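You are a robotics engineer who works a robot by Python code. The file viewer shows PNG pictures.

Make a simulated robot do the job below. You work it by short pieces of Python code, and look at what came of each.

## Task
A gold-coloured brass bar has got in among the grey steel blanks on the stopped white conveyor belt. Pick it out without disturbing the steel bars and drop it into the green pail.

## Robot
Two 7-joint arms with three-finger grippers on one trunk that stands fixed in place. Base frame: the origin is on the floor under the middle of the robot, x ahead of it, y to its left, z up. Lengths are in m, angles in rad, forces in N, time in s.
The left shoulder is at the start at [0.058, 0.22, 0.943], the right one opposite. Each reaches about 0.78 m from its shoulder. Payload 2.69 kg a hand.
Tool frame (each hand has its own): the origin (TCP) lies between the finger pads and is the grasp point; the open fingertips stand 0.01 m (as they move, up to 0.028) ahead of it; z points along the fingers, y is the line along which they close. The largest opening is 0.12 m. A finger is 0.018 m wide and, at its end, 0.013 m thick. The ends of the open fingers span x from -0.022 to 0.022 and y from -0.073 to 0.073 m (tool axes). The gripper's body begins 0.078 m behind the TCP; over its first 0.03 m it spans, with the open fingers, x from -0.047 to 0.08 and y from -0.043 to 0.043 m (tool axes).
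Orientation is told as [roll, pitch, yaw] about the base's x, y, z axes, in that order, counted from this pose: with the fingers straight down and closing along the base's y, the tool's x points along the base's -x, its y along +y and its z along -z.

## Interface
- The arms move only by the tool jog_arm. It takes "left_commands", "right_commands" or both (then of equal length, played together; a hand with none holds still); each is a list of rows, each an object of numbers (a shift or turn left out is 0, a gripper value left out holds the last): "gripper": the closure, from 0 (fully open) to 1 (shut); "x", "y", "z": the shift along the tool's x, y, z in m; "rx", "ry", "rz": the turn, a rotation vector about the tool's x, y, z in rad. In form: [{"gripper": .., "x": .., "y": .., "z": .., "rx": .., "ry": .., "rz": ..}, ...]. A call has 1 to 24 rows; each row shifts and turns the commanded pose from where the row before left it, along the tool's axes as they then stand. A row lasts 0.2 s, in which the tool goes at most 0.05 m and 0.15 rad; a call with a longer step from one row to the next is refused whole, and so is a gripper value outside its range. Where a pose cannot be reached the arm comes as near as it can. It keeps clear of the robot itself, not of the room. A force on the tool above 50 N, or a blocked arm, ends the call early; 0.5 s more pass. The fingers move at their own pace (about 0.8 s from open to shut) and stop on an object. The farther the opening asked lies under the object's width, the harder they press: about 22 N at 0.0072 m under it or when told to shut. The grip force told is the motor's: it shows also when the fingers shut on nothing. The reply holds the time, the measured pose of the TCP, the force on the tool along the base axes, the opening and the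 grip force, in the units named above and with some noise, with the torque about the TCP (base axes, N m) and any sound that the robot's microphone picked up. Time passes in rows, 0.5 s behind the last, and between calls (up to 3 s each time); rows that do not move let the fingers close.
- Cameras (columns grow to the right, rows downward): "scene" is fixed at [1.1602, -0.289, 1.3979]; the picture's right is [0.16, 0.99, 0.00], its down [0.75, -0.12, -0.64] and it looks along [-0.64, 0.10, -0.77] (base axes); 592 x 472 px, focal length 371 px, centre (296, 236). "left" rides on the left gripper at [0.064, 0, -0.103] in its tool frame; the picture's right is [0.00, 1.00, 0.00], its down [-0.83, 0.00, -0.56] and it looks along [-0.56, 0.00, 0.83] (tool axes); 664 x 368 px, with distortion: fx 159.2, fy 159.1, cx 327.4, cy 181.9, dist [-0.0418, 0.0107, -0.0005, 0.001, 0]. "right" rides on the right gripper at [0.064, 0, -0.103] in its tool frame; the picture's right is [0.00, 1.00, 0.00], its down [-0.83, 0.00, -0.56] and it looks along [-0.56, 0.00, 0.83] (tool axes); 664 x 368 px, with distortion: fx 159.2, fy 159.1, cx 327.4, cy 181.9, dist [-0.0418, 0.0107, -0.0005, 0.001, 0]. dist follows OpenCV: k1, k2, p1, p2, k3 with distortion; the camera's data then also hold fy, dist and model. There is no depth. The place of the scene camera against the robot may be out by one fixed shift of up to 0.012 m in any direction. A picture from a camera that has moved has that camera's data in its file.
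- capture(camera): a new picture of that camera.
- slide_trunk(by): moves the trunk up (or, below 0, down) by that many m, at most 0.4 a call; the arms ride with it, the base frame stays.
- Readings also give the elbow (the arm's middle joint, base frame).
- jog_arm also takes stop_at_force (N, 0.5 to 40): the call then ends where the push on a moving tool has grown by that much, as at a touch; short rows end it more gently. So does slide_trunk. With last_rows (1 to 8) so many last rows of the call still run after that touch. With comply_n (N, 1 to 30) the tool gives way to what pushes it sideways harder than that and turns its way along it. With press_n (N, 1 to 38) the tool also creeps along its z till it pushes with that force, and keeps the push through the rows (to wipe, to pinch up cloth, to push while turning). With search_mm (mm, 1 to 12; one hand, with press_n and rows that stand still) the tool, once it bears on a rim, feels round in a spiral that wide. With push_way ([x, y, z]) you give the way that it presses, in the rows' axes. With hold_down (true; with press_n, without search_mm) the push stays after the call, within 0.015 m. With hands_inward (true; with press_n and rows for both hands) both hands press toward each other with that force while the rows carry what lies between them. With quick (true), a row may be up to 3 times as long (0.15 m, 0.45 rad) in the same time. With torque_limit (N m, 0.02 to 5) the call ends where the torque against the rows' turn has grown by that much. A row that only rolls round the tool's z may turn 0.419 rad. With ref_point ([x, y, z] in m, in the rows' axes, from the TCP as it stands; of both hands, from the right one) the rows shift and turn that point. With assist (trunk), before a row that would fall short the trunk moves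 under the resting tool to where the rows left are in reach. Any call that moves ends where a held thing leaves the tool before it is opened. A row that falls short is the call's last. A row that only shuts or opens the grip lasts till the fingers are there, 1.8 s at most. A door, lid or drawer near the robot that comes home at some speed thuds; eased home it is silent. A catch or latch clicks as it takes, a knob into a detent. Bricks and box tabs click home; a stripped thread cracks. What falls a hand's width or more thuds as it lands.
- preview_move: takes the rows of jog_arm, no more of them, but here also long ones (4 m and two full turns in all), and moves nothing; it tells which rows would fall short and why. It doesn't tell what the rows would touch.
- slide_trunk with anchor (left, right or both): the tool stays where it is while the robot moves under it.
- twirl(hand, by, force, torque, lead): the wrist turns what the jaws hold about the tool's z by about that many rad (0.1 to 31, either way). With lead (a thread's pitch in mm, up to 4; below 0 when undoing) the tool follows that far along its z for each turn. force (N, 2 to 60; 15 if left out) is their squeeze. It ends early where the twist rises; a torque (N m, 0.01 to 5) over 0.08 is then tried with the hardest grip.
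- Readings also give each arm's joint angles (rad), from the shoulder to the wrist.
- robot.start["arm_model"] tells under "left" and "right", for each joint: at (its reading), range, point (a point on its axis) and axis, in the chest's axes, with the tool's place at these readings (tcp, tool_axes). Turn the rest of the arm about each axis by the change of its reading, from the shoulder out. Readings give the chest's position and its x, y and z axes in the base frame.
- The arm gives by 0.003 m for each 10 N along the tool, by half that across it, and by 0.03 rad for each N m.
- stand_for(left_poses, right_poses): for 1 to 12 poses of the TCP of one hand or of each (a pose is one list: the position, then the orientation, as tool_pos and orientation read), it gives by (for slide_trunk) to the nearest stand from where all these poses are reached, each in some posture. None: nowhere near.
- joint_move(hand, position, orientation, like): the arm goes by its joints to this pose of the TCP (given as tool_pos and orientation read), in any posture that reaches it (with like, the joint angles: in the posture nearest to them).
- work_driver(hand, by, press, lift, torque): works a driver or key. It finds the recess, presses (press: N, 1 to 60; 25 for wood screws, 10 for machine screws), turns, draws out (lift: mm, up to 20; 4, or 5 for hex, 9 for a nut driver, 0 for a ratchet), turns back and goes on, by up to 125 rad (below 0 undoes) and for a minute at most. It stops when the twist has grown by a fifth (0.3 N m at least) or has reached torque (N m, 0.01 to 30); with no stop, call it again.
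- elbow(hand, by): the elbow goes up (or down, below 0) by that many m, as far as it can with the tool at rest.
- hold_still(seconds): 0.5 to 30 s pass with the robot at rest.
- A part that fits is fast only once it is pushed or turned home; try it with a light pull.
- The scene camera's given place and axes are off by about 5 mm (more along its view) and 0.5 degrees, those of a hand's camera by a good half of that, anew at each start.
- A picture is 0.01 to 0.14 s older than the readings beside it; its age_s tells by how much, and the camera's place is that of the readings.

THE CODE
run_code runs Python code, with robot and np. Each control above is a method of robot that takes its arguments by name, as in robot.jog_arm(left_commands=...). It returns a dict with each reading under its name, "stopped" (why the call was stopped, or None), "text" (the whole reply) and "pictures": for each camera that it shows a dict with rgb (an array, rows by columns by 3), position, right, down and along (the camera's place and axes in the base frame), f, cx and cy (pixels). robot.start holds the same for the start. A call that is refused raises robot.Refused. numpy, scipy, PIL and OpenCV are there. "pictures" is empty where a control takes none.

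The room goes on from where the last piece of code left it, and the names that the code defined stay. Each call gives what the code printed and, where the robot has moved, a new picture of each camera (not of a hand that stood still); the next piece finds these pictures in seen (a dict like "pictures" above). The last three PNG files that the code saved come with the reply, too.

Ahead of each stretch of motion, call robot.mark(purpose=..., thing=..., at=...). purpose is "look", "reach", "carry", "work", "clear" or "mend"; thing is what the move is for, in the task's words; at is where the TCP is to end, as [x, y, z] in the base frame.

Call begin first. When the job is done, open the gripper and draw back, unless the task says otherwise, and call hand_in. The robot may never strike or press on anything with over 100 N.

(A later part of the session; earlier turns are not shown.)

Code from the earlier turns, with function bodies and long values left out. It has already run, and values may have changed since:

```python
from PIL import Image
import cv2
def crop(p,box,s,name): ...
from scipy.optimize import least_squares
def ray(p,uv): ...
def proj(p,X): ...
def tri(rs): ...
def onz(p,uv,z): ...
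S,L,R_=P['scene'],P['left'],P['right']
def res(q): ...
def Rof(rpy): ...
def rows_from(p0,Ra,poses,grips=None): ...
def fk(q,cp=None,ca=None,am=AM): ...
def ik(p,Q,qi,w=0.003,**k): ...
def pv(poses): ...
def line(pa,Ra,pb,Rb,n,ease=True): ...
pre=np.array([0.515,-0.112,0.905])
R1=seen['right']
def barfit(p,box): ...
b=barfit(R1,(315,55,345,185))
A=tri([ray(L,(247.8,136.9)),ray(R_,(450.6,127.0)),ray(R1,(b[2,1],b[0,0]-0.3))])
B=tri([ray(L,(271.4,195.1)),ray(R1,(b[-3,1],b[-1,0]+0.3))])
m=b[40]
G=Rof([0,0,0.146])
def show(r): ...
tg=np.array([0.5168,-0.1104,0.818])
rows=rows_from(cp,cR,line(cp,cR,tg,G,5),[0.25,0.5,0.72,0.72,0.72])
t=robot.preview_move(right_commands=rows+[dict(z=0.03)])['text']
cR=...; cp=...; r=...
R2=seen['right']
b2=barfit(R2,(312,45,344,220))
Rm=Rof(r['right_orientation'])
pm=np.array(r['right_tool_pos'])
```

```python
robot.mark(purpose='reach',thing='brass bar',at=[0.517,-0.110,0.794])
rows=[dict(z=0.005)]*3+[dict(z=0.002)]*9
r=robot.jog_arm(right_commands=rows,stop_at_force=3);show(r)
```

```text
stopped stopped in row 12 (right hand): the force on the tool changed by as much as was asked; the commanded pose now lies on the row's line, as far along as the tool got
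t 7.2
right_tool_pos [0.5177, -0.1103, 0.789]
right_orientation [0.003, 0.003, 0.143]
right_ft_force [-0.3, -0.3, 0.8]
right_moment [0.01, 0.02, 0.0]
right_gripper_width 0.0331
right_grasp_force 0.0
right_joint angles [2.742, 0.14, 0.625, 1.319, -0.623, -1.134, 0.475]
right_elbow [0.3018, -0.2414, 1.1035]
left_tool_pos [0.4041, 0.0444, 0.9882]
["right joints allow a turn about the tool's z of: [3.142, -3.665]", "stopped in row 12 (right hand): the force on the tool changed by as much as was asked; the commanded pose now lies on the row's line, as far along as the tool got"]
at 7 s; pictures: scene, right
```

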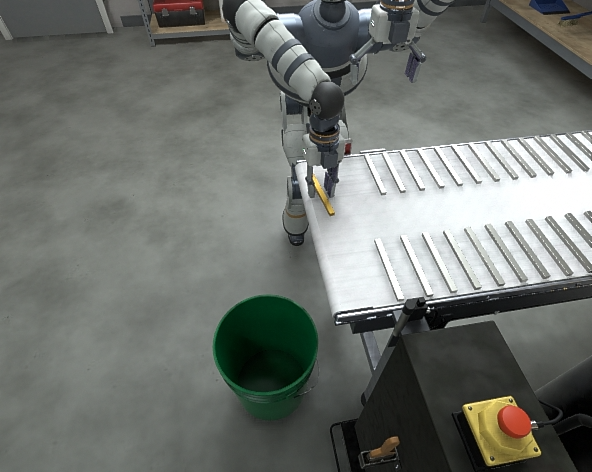

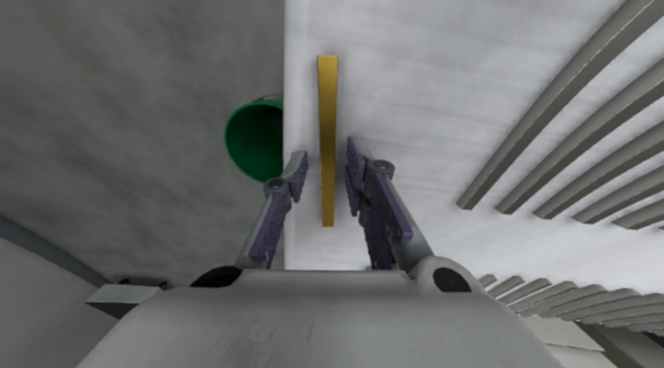

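```python
robot.mark(purpose='reach',thing='brass bar',at=[0.5175,-0.110,0.790])
r=robot.jog_arm(right_commands=[dict(z=-0.001,gripper=1.0),dict(gripper=1.0),dict(gripper=1.0)]);show(r)
```

```text
stopped None
t 8.4
right_tool_pos [0.516, -0.1103, 0.7886]
right_orientation [0.002, 0.003, 0.145]
right_ft_force [0.1, 0.2, 0.3]
right_moment [0.01, 0.01, 0.02]
right_gripper_width 0.0125
right_grasp_force 21.4
right_joint angles [2.744, 0.14, 0.625, 1.319, -0.621, -1.138, 0.473]
right_elbow [0.3018, -0.2414, 1.1035]
left_tool_pos [0.4041, 0.0444, 0.9882]
["right joints allow a turn about the tool's z of: [3.142, -3.665]"]
at 8 s; pictures: scene, right
```

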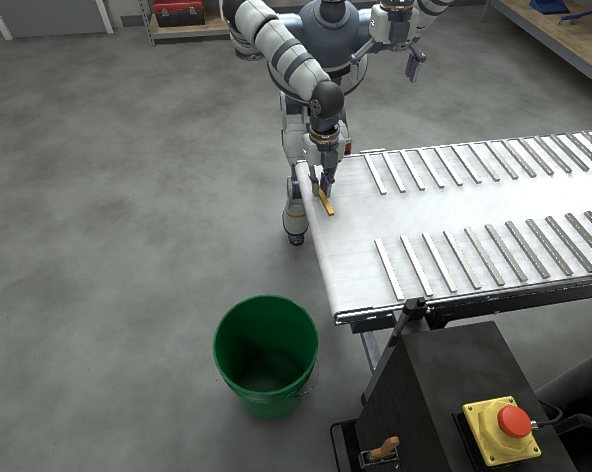

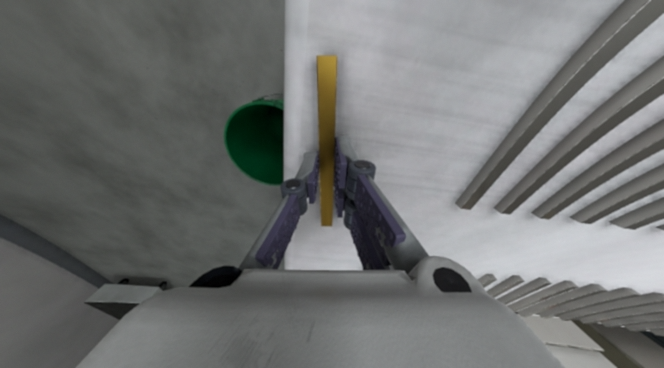

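```python
from scipy.interpolate import PchipInterpolator
R3=seen['right']
def greenpts(p):
    im=p['rgb'].astype(float);m=((im[...,1]-im[...,0])>15)&(im[...,1]>1.5*im[...,0])&(im[...,1]>im[...,2])
    n,lab,stt,_=cv2.connectedComponentsWithStats(m.astype(np.uint8));k=1+np.argmax(stt[1:,4]);x,y,w,h,_=stt[k];return x-.5,x+w-.5,y-.5,y+h-.5
t=np.linspace(0,2*np.pi,720);C=np.stack([0.6895+0.151*np.cos(t),-0.2956+0.151*np.sin(t),0.378+0*t],1)
for p in (R_,R1,R2,R3):
    a=proj(p,C);print(greenpts(p),a[:,0].min().round(1),a[:,0].max().round(1),a[:,1].min().round(1),a[:,1].max().round(1))
cp=np.array([0.5168,-0.1104,0.7895])
kn=np.array([[0,0.5168,-0.1104,0.7895,0],[1,0.5168,-0.1104,0.797,0],[3,0.519,-0.117,0.83,0],[6,0.54,-0.19,0.85,-0.08],[9,0.58,-0.275,0.83,-0.22],[12,0.62,-0.30,0.755,-0.4],[16,0.655,-0.30,0.62,-0.62],[19,0.665,-0.30,0.535,-0.74],[21,0.667,-0.30,0.51,-0.78]])
sp=PchipInterpolator(kn[:,0],kn[:,1:])(np.arange(1,22))
poses=[(s[:3],Rof([0,s[3],0.146])) for s in sp]
rows=rows_from(cp,G,poses)
print(max(np.linalg.norm([x['x'],x['y'],x['z']]) for x in rows))
print(robot.preview_move(right_commands=rows)['text'])
q=np.array(r['right_joint angles'])
for i,(p,Q) in enumerate(poses):
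    q,e=ik(p,Q,q)
    if i%3==2: print(p,q,round(e,4),fk(q)[2][[3,5]].ravel())
print('belt end',onz(R1,(314,5),0.76),onz(R1,(297,248),0.76))
```

```text
(np.float64(312.5), np.float64(375.5), np.float64(115.5), np.float64(182.5)) 311.4 373.7 125.1 182.4
(np.float64(241.5), np.float64(301.5), np.float64(95.5), np.float64(170.5)) 238.6 313.9 97.3 171.1
(np.float64(227.5), np.float64(288.5), np.float64(96.5), np.float64(179.5)) 224.9 310.8 100.0 181.8
(np.float64(223.5), np.float64(282.5), np.float64(98.5), np.float64(184.5)) 220.5 310.1 101.0 185.5
0.036554484885303495
every row is in reach
[ 0.519 -0.117  0.83 ] [ 2.7981  0.1548  0.6441  1.2633 -0.5999 -1.2429  0.4341] 0.0 [ 0.2911 -0.2472  1.1149  0.519  -0.1169  1.0504]
[ 0.54 -0.19  0.85] [ 2.8491  0.3093  0.5908  1.2766 -0.6677 -1.2218  0.3126] 0.0 [ 0.2767 -0.2927  1.1203  0.5226 -0.1925  1.0697]
[ 0.58  -0.275  0.83 ] [ 2.7995  0.4729  0.5339  1.227  -0.7643 -1.0783  0.1548] 0.0 [ 0.2735 -0.3389  1.0978  0.5324 -0.2819  1.0451]
[ 0.62  -0.3    0.755] [ 2.6458  0.5371  0.4985  1.2497 -0.8633 -0.7218  0.151 ] 0.0 [ 0.2878 -0.3565  1.0578  0.5351 -0.3124  0.958 ]
[ 0.6489 -0.3     0.653 ] [ 2.3899  0.5011  0.4484  1.1939 -0.9458 -0.3067  0.2219] 0.0 [ 0.3138 -0.3482  0.9962  0.5311 -0.3173  0.8385]
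[ 0.6628 -0.3     0.5577] [ 2.0632  0.4422  0.4831  0.9678 -0.9697 -0.0263  0.2252] 0.0 [ 0.3252 -0.3318  0.9112  0.521  -0.3208  0.7253]
[ 0.667 -0.3    0.51 ] [ 1.7907  0.4543  0.7947  0.7349 -1.0856 -0.0113  0.097 ] 0.0001 [ 0.3102 -0.3287  0.8446  0.5136 -0.3224  0.6667]
belt end [ 0.3874 -0.1456  0.76  ] [ 0.8345 -0.1479  0.76  ]
at 8 s; pictures: scene
```

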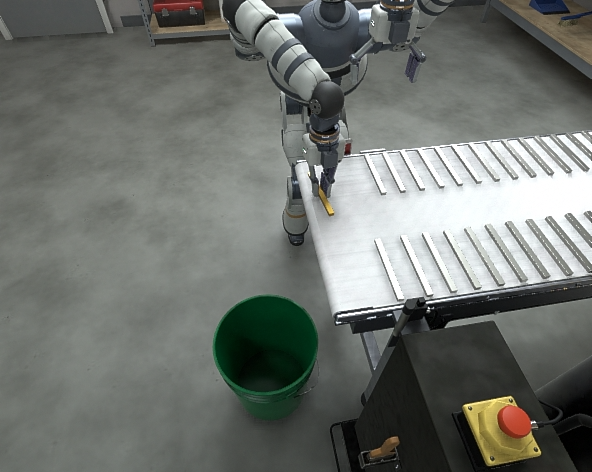

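```python
kn=np.array([[0,0.5168,-0.1104,0.7895,0],[1,0.5168,-0.1104,0.797,0],[3,0.519,-0.117,0.83,0],[6,0.54,-0.19,0.85,-0.07],[9,0.58,-0.275,0.83,-0.19],[12,0.62,-0.296,0.755,-0.34],[16,0.65,-0.296,0.625,-0.54],[19,0.658,-0.296,0.545,-0.65],[21,0.66,-0.296,0.52,-0.68]])
sp=PchipInterpolator(kn[:,0],kn[:,1:])(np.arange(1,22))
poses=[(s[:3],Rof([0,s[3],0.146])) for s in sp]
rows=rows_from(cp,G,poses)
t=robot.preview_move(right_commands=rows)['text'];print(t)
if 'every row' in t:
    robot.mark(purpose='carry',thing='brass bar',at=[0.66,-0.296,0.52])
    r=robot.jog_arm(right_commands=rows);show(r);cp,cR=poses[-1]
```

```text
every row is in reach
stopped None
t 13.2
right_tool_pos [0.6614, -0.296, 0.521]
right_orientation [-0.005, -0.676, 0.15]
right_ft_force [-0.3, 0.6, -1.6]
right_moment [-0.01, 0.05, 0.01]
right_gripper_width 0.0125
right_grasp_force 21.9
right_joint angles [1.913, 0.428, 0.632, 0.817, -0.918, -0.096, 0.07]
right_elbow [0.3181, -0.3298, 0.8695]
left_tool_pos [0.4042, 0.0444, 0.9882]
["right joints allow a turn about the tool's z of: [4.712, -3.316]"]
at 13 s; pictures: scene, right
```

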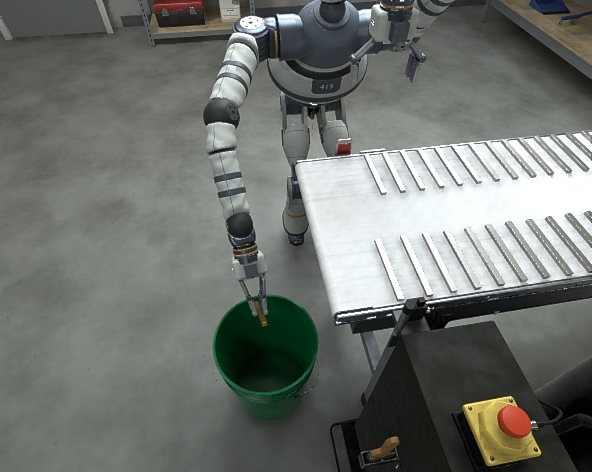

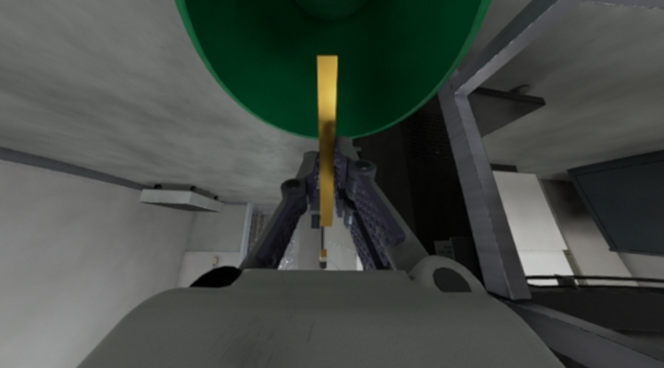

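```python
R4=seen['right']
pts=np.array([onz(R4,uv,0.375) for uv in [(176,2),(200,58),(240,103),(290,132),(370,134),(420,107),(465,56),(490,2)]])
f=least_squares(lambda q:np.hypot(pts[:,0]-q[0],pts[:,1]-q[1])-q[2],[0.69,-0.29,0.15]);print(f.x,f.fun)
bc=np.array(r['right_tool_pos'])+Rof(r['right_orientation'])[:,2]*0.024;print(bc)
if np.linalg.norm(bc[:2]-f.x[:2])<0.04:
    robot.mark(purpose='clear',thing='brass bar',at=[0.66,-0.296,0.52])
    r=robot.jog_arm(right_commands=[dict(gripper=0.5),dict(gripper=0.5)]);show(r)
```

```text
[ 0.684  -0.2879  0.1477] [ 0.0004  0.0025 -0.0016 -0.0023  0.0022  0.0007  0.0001 -0.002 ]
[ 0.6763 -0.2939  0.5023]
stopped None
t 14.6
right_tool_pos [0.6616, -0.2963, 0.521]
right_orientation [-0.001, -0.683, 0.147]
right_ft_force [0.4, 0.1, -0.4]
right_moment [0.04, -0.01, 0.01]
right_gripper_width 0.0597
right_grasp_force 0.0
right_joint angles [1.908, 0.433, 0.641, 0.819, -0.92, -0.087, 0.063]
right_elbow [0.3183, -0.3256, 0.8708]
left_tool_pos [0.4041, 0.0444, 0.9882]
["right joints allow a turn about the tool's z of: [4.712, -3.316]", 'heard: thud, thud']
at 15 s; pictures: scene, right
```

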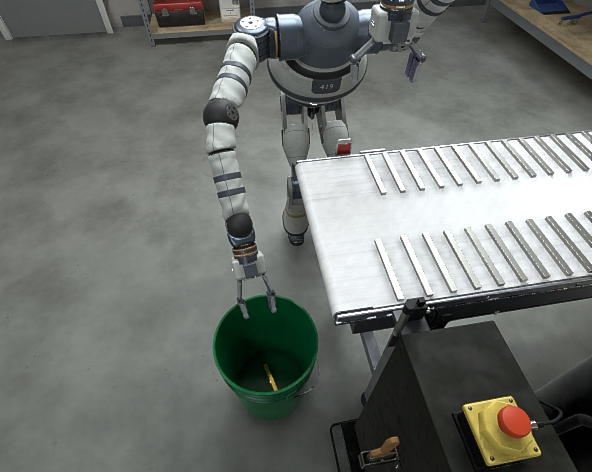

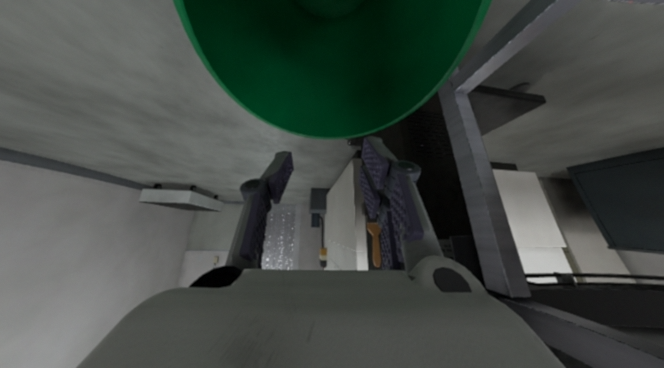

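```python
tg=np.array([0.61,-0.33,0.68]);Q=Rof([0,-0.42,0.146])
rows=rows_from(cp,cR,line(cp,cR,tg,Q,6),[0.3,0.1,0,0,0,0])
t=robot.preview_move(right_commands=rows)['text'];print(t)
if 'every row' in t:
    robot.mark(purpose='clear',thing='green pail',at=tg.tolist())
    r=robot.jog_arm(right_commands=rows);show(r)
S2=robot.capture(camera='scene')['pictures']['scene']
im=np.concatenate([S['rgb'][120:435,200:],S2['rgb'][120:435,200:]],1).astype(np.uint8)
Image.fromarray(im).resize((im.shape[1]*2,im.shape[0]*2),Image.BICUBIC).save('a.png')
```

```text
every row is in reach
stopped None
t 16.3
right_tool_pos [0.6102, -0.3302, 0.6808]
right_orientation [-0.002, -0.422, 0.147]
right_ft_force [0.1, 0.5, -0.5]
right_moment [-0.02, -0.01, 0.03]
right_gripper_width 0.1202
right_grasp_force 0.0
right_joint angles [2.522, 0.597, 0.445, 1.285, -0.913, -0.524, 0.133]
right_elbow [0.2942, -0.3726, 1.0228]
left_tool_pos [0.4043, 0.0444, 0.9879]
["right joints allow a turn about the tool's z of: [4.189, -3.316]"]
at 16 s; pictures: scene, right, a.png
```

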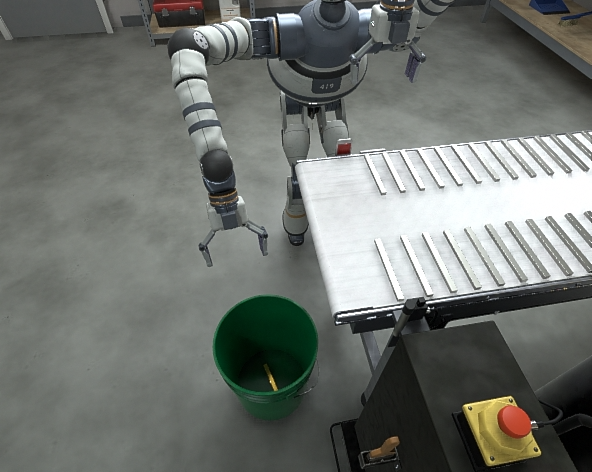

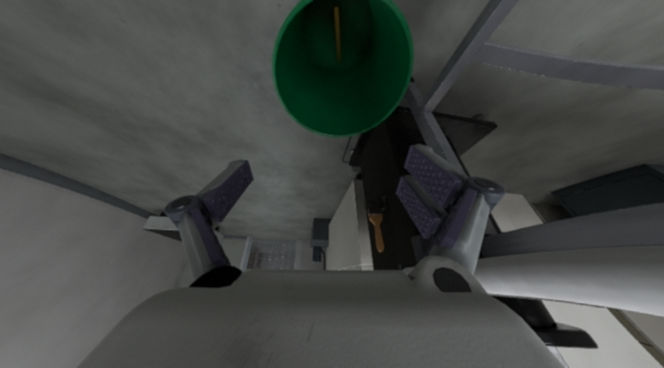

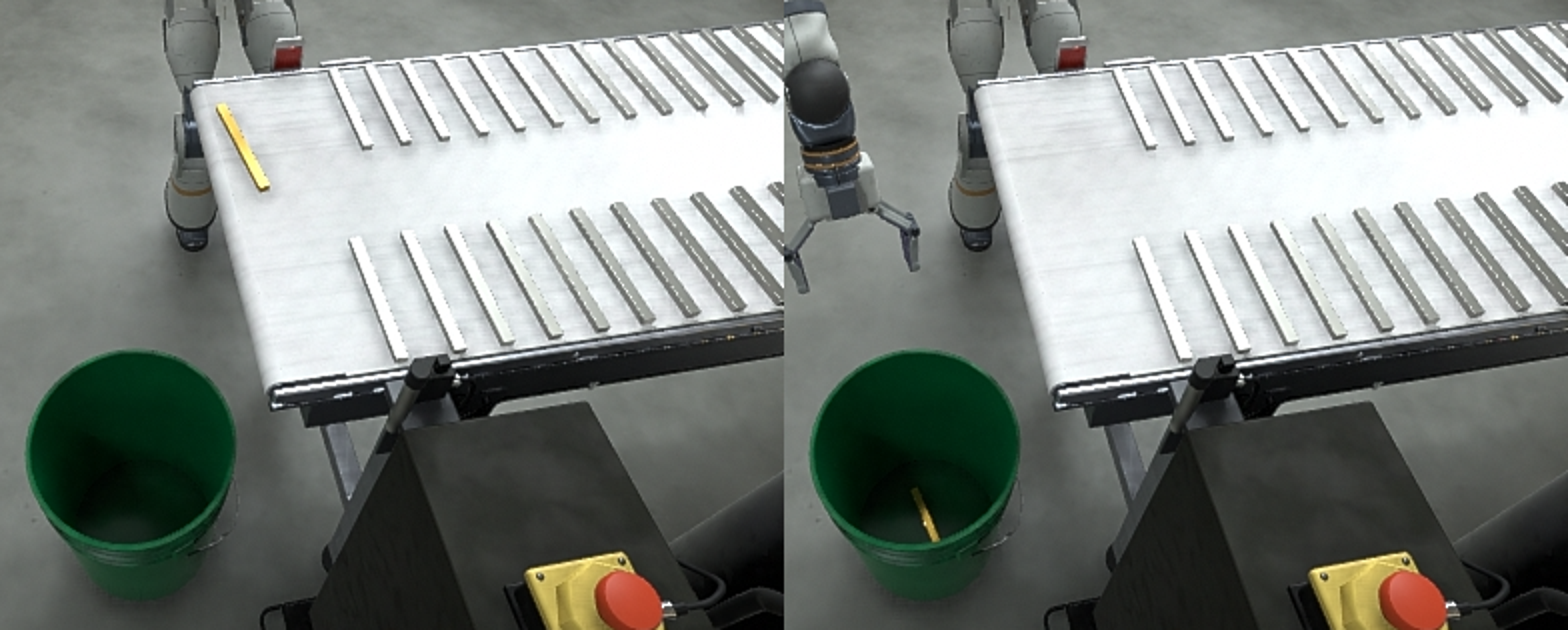

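Request:
hand_in()

```text
Handed in.
```

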